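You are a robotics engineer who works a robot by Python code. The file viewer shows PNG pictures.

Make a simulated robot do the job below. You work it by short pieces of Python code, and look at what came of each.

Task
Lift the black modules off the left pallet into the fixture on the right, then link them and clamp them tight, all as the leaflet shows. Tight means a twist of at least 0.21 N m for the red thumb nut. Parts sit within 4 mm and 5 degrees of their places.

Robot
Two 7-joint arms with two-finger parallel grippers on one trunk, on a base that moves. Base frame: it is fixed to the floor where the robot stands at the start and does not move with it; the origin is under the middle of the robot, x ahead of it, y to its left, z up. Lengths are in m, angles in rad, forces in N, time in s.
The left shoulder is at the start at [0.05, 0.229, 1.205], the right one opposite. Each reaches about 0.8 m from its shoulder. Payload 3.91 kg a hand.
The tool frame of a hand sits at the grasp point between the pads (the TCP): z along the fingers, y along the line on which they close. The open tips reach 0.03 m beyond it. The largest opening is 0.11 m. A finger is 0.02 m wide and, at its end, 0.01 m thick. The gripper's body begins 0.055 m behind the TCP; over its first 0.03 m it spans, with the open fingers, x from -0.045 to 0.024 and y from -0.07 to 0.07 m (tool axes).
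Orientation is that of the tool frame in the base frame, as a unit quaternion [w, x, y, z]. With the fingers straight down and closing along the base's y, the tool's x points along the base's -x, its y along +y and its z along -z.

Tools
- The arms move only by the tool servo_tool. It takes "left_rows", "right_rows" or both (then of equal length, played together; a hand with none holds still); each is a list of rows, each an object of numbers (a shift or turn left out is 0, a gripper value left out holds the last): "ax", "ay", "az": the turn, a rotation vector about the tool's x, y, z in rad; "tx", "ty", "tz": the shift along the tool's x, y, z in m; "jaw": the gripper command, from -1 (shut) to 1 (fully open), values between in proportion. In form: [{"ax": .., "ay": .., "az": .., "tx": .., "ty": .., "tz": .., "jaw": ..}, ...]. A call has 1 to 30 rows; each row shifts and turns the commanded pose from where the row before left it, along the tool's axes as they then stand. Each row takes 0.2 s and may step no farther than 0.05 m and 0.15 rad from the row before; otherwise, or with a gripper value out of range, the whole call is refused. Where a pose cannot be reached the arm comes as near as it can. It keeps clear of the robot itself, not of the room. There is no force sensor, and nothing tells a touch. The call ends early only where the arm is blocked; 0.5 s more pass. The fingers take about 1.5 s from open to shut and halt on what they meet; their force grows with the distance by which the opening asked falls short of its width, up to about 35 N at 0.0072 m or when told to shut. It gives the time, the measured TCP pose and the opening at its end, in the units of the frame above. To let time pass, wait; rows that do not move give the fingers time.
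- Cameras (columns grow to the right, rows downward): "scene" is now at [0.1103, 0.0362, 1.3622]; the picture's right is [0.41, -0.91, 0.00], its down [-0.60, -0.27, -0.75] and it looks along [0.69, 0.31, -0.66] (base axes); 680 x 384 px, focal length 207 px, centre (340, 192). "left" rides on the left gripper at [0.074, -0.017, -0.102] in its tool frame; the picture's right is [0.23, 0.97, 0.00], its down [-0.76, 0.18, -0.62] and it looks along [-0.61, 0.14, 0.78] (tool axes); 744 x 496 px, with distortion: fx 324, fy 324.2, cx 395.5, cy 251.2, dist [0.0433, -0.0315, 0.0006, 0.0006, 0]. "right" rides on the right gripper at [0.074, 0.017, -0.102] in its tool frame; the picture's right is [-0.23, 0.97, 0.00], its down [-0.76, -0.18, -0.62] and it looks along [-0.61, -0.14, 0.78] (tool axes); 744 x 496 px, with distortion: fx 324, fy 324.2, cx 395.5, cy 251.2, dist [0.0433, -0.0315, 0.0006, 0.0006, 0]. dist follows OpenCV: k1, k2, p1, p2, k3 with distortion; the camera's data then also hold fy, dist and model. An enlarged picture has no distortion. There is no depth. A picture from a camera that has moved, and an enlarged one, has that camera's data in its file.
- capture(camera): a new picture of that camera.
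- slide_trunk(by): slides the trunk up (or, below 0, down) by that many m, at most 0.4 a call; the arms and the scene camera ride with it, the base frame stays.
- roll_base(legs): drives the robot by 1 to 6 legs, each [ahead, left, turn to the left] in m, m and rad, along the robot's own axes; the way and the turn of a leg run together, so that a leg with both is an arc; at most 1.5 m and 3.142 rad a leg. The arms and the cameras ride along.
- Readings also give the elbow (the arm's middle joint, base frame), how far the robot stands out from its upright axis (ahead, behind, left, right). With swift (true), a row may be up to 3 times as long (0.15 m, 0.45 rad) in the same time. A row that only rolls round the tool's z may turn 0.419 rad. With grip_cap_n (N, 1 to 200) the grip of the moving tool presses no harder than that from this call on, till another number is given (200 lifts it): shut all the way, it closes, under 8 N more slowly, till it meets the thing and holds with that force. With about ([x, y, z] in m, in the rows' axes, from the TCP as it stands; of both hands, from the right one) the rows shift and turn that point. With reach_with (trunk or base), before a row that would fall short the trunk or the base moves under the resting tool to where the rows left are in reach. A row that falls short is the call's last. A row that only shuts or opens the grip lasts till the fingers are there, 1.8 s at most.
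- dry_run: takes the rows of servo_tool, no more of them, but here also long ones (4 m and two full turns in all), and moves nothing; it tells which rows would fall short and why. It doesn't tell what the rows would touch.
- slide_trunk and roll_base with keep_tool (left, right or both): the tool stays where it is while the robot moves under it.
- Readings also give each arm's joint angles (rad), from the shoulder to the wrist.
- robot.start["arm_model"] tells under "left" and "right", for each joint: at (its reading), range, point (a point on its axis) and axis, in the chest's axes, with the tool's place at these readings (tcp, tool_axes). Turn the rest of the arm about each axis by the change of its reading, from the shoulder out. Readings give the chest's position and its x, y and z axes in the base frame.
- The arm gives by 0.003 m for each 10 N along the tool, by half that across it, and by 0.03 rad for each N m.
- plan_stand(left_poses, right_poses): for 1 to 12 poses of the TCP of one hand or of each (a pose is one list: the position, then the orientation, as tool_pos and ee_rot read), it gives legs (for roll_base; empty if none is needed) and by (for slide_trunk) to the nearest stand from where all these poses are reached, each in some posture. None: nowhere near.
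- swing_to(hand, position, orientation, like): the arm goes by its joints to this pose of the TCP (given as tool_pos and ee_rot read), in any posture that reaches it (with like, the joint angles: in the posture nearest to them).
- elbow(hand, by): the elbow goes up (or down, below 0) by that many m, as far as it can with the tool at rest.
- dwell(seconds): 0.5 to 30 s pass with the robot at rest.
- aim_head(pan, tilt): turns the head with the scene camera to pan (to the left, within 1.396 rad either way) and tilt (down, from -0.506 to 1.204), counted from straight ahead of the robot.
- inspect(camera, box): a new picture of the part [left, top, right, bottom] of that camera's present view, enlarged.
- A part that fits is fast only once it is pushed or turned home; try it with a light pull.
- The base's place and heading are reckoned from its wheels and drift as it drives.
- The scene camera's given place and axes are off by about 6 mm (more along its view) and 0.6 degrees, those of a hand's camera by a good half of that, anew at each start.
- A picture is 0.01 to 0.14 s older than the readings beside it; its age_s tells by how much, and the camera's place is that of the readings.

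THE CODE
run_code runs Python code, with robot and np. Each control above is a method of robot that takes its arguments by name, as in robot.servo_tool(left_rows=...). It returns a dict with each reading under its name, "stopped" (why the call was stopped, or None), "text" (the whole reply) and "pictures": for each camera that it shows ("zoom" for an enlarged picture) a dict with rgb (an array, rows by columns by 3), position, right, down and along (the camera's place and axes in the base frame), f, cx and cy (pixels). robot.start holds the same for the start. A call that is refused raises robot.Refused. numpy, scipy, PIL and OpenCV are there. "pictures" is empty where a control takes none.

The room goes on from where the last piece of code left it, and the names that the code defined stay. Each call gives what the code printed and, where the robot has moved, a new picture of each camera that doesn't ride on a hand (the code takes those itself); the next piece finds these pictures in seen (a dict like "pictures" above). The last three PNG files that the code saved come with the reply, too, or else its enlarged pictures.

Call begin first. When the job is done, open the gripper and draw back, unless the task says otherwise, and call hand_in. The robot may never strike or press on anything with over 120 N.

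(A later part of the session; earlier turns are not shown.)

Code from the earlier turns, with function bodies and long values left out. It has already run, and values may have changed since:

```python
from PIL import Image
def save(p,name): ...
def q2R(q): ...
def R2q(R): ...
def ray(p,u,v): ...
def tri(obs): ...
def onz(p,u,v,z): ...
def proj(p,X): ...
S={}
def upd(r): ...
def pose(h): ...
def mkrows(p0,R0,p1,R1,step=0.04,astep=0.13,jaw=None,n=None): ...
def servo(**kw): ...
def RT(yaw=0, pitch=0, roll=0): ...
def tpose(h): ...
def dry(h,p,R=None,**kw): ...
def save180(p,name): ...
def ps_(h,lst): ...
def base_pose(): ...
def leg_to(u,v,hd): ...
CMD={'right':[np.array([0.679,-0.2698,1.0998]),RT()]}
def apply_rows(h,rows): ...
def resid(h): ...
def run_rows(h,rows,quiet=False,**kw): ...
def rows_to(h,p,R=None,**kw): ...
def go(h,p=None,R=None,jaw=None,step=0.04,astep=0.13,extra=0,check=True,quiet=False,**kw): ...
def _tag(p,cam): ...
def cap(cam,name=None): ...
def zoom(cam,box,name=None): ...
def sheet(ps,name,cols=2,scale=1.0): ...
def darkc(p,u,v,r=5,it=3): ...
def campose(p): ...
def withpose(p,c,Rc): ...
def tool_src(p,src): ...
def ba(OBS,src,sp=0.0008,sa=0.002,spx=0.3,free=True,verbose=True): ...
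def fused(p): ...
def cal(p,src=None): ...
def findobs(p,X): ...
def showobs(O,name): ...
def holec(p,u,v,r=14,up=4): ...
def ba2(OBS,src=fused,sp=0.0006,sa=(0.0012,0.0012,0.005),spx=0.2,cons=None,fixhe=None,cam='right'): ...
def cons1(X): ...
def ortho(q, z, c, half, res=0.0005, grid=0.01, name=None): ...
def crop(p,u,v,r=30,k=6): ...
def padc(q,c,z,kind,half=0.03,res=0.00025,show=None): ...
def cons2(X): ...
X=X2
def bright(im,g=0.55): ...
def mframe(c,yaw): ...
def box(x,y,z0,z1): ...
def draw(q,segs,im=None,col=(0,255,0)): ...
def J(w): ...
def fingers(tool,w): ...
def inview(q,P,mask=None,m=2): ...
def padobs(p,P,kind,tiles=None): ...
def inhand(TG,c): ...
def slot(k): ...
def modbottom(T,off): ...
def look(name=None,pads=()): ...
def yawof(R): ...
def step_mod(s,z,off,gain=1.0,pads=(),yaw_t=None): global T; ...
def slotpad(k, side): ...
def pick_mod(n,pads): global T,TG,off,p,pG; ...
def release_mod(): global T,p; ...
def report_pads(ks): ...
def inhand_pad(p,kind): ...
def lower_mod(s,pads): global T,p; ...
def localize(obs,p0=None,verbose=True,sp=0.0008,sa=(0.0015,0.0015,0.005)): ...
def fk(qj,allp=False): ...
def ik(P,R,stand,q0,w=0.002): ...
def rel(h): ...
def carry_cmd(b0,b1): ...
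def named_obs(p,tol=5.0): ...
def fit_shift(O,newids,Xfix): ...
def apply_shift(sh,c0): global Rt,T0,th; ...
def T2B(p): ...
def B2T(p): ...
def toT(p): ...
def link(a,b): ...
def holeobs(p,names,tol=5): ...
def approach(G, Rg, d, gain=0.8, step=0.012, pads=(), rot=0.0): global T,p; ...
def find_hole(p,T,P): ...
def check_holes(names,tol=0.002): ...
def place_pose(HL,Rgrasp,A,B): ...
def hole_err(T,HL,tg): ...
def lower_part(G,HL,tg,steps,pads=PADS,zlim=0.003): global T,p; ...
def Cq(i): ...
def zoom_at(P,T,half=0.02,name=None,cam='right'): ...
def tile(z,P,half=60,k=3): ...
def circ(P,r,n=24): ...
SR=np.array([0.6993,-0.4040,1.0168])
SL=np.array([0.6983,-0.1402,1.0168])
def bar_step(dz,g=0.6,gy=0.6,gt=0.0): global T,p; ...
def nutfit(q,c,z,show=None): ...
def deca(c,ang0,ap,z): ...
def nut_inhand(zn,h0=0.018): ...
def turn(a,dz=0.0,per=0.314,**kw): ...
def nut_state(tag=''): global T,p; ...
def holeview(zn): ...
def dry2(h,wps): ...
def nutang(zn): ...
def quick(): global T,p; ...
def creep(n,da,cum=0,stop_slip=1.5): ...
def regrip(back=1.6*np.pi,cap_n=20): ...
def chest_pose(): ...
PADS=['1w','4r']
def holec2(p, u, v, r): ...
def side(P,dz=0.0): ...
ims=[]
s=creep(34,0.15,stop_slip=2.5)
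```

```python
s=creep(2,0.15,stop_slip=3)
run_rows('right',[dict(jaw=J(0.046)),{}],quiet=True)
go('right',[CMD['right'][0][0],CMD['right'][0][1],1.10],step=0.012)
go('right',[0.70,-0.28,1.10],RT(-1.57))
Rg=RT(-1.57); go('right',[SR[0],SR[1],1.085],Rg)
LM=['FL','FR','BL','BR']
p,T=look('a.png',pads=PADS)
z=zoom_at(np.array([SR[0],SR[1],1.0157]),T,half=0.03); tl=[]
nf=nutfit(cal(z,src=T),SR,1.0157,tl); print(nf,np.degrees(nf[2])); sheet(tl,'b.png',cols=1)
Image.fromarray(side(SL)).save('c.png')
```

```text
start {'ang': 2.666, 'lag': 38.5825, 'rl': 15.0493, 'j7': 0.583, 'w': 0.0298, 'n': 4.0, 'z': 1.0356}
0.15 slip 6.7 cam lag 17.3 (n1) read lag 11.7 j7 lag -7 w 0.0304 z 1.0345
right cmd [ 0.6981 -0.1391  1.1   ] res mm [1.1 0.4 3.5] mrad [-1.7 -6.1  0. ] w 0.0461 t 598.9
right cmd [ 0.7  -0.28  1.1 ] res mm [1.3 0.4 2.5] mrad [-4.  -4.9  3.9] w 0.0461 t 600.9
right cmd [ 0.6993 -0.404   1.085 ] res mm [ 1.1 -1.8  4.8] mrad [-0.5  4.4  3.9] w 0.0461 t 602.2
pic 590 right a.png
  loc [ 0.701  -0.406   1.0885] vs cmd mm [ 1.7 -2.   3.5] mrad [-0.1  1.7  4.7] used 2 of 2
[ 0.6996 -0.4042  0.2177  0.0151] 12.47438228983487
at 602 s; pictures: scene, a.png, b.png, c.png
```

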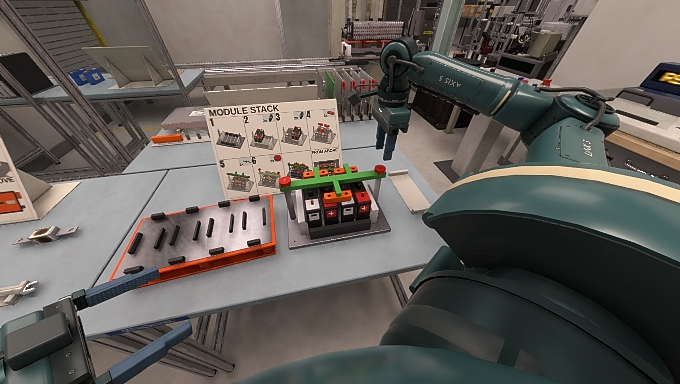

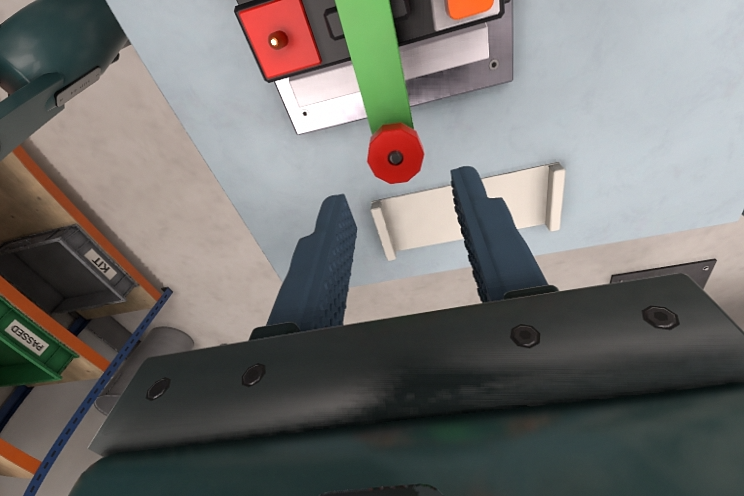

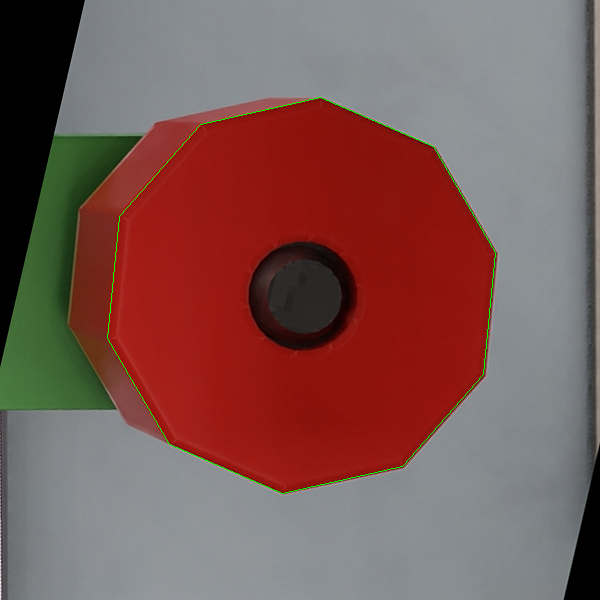

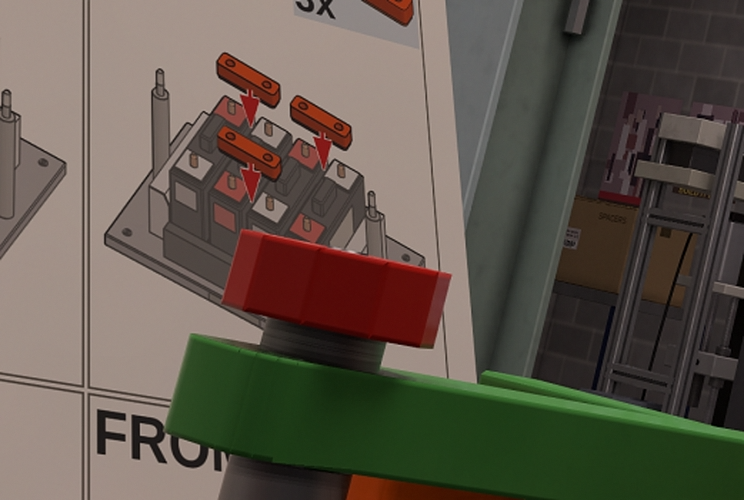

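```python
Rg=RT(nf[2]-0.017-0.6*np.pi); Gn=np.array([nf[0],nf[1],1.0348])
go('right',None,Rg,quiet=True); p,T=look(pads=PADS)
approach(Gn,Rg,0.018,gain=0.8,pads=PADS)
approach(Gn,Rg,0.0,gain=0.8,step=0.006,pads=PADS)
e=T[0]-Gn
if np.abs(e).max()>0.001:
    go('right',CMD['right'][0]-0.7*e,quiet=True); p,T=look(pads=PADS); print(np.round((T[0]-Gn)*1e3,1))
run_rows('right',[dict(jaw=-1),{}],grip_cap_n=20)
s=creep(10,0.07,stop_slip=3)
save(s['zn'],'a.png')
```

```text
loc [ 0.7012 -0.4063  1.0879] vs cmd mm [ 1.9 -2.3  2.9] mrad [-0.5  2.2 14.7] used 3 of 3
  loc [ 0.6984 -0.4048  1.0541] vs cmd mm [ 0.3 -2.4  3.6] mrad [-0.9  2.3  5.7] used 3 of 4
  err mm [-1.2 -0.6  1.3] mrad [-0.9  2.3  5.7]
  loc [ 0.6998 -0.403   1.0345] vs cmd mm [ 0.4 -0.8  2.6] mrad [-1.   3.   5.8] used 3 of 3
  err mm [ 0.2  1.2 -0.3] mrad [-1.   3.   5.8]
  loc [ 0.6998 -0.4031  1.0346] vs cmd mm [0.5 0.  2.5] mrad [-0.9  2.6  5.2] used 3 of 3
[ 0.2  1.1 -0.2]
right cmd [ 0.6992 -0.4031  1.0321] res mm [-1.3  0.1  2.7] mrad [-0.2  4.5  5.5] w 0.0299 t 606.8
start {'ang': 0.5208, 'lag': 6.1229, 'rl': 5.4841, 'j7': -0.644, 'w': 0.0299, 'n': 3.0, 'z': 1.0345}
0.07 slip 1.3 cam lag 21.6 (n3) read lag 18.3 j7 lag 12 w 0.03 z 1.0346
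0.14 slip 3.5 cam lag 19.2 (n3) read lag 14.3 j7 lag 4 w 0.03 z 1.0347
at 608 s; pictures: scene, a.png
```

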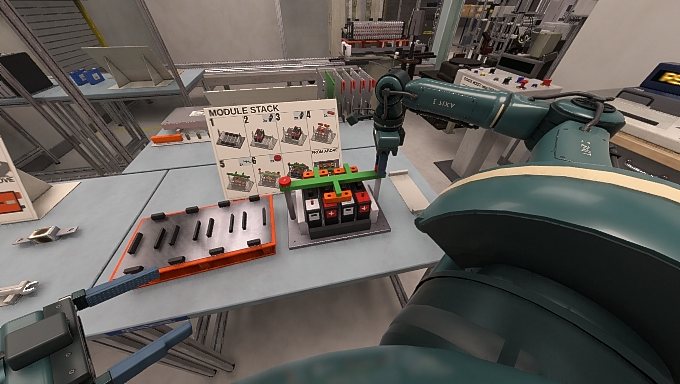

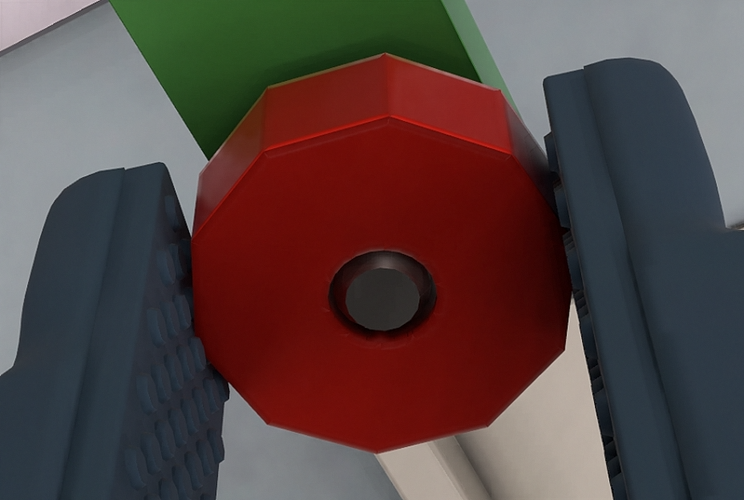

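```python
run_rows('right',[dict(jaw=J(0.05)),{}],quiet=True)
go('right',[CMD['right'][0][0],CMD['right'][0][1],1.11],step=0.012)
go('right',[0.70,-0.29,1.17],RT(-0.05,-0.3),jaw=1,extra=3)
p,T=look(pads=PADS)
q=cal(p,src=T)
for n in PADS:
    r=padc(q,X[n],X[n][2],n[1]); print(n,np.round((r[0]-slotpad(int(n[0]),-1))*1e3,1))
ortho(q,0.99,(0.6986,-0.2722),(0.13,0.19),res=0.0004,grid=0,name='a.png')
z=zoom('scene',[270,150,400,255],'b.png')
pl=cap('left'); u,v=proj(pl,[0.70,-0.27,0.98])[0]; save180(zoom('left',[u-90,v-60,u+90,v+60]),'c.png')
```

```text
right cmd [ 0.6992 -0.4031  1.11  ] res mm [-0.6 -0.5  4.4] mrad [-1.8 -0.8  4.3] w 0.0499 t 610.8
right cmd [ 0.7  -0.29  1.17] res mm [-1.3  1.5  4.8] mrad [-3.6  1.7 -0.4] w 0.1101 t 614.3
  loc [ 0.6993 -0.2895  1.1737] vs cmd mm [-0.7  0.5  3.7] mrad [-2.7  0.8  0.5] used 4 of 4
1w [-0.5  0.8  0.1]
4r [-0.2  0.   0. ]
pic 604 scene zoom b.png
at 614 s; pictures: scene, a.png, b.png, c.png
```

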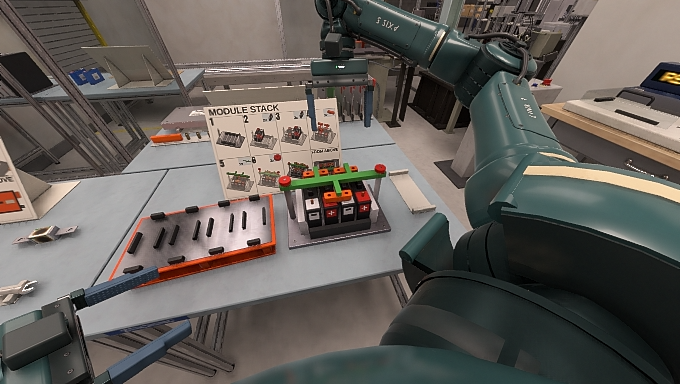

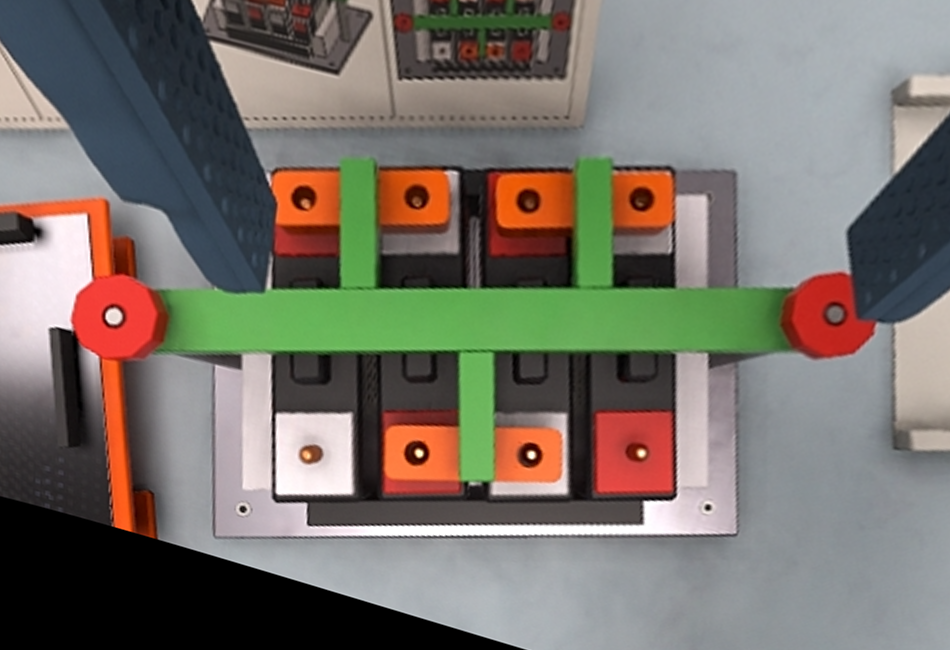

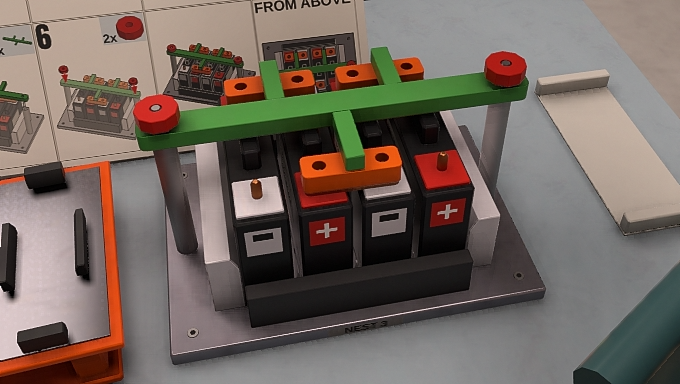

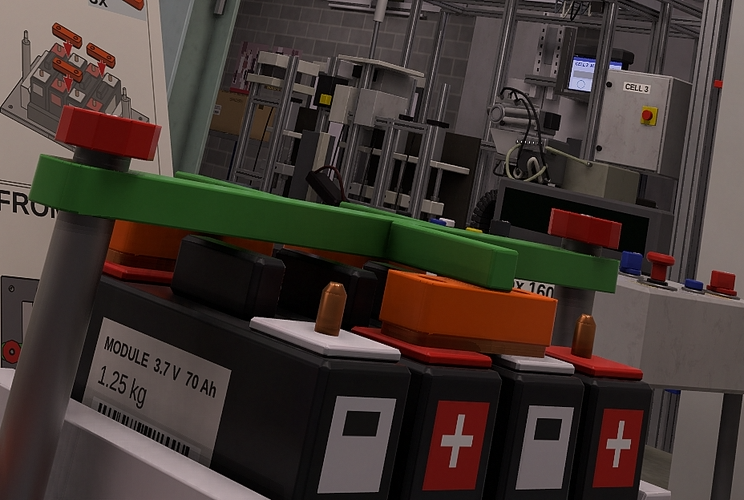

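```python
go('right',[0.56,-0.42,1.17],RT(0,0))
r=upd(robot.dwell(seconds=2))
z=zoom('scene',[270,150,400,255],'a.png'); print(S['right_grip_width'],S['left_grip_width'])
```

```text
Traceback (most recent call last):
  File "code127", line 2, in <module>
    go('right',[0.56,-0.42,1.17],RT(0,0))
    ~~^^^^^^^^^^^^^^^^^^^^^^^^^^^^^^^^^^^
  File "code19", line 30, in go
    if 'every row is in reach' not in t: raise Exception(t)
                                         ^^^^^^^^^^^^^^^^^^
Exception: right hand would fall short: row 4, 5 (row 4: joint 1, 6 at its end (1 is at the shoulder); short by 0.026 m and 0.035 rad; another posture of the arm reaches the last pose; with reach_with the robot looks for a place from which the rows are in reach)
at 614 s; pictures: scene
```

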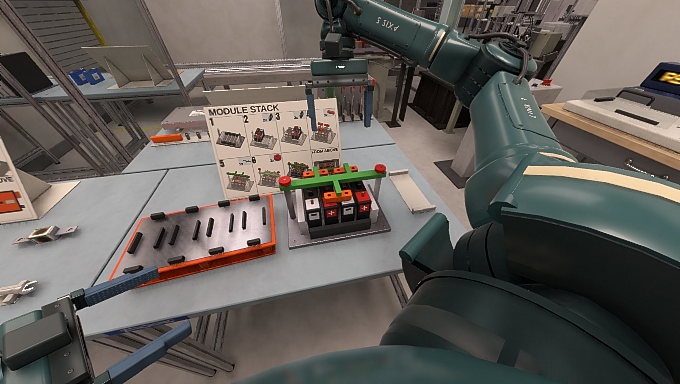

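```python
go('right',[0.68,-0.29,1.18],RT(0,0.05))
r=upd(robot.roll_base(legs=leg_to(0.02,-0.10,base_pose()[2])[:1])); print(r['stopped'],tpose('right')[0],tpose('left')[0])
r=upd(robot.dwell(seconds=2))
s=cap('scene'); u,v=proj(s,[0.70,-0.27,0.94])[0]
z=zoom('scene',[u-75,v-45,u+75,v+45],'a.png'); print(S['right_grip_width'],S['left_grip_width'])
```

```text
right cmd [ 0.68 -0.29  1.18] res mm [ 1.9 -0.5  3.7] mrad [ 2.8 -1.8 -2.2] w 0.1101 t 615.4
None [ 0.564  -0.2036  1.184 ] [0.2934 0.1306 1.049 ]
pic 608 scene zoom a.png
0.1101 0.1102
at 619 s; pictures: scene, a.png
```

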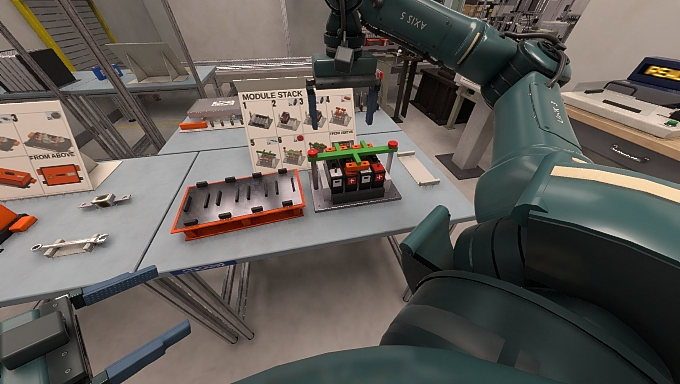

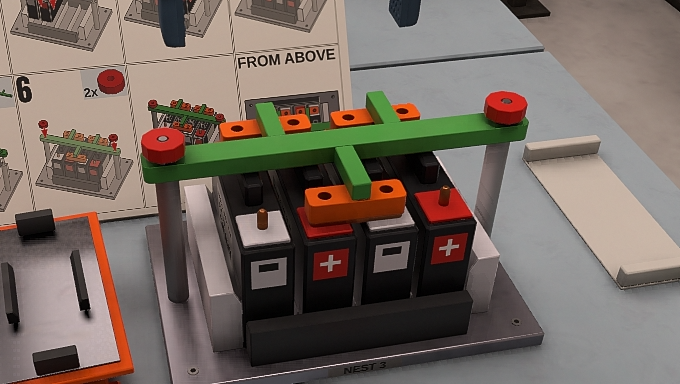

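Request:
hand_in()

```text
Handed in.
```

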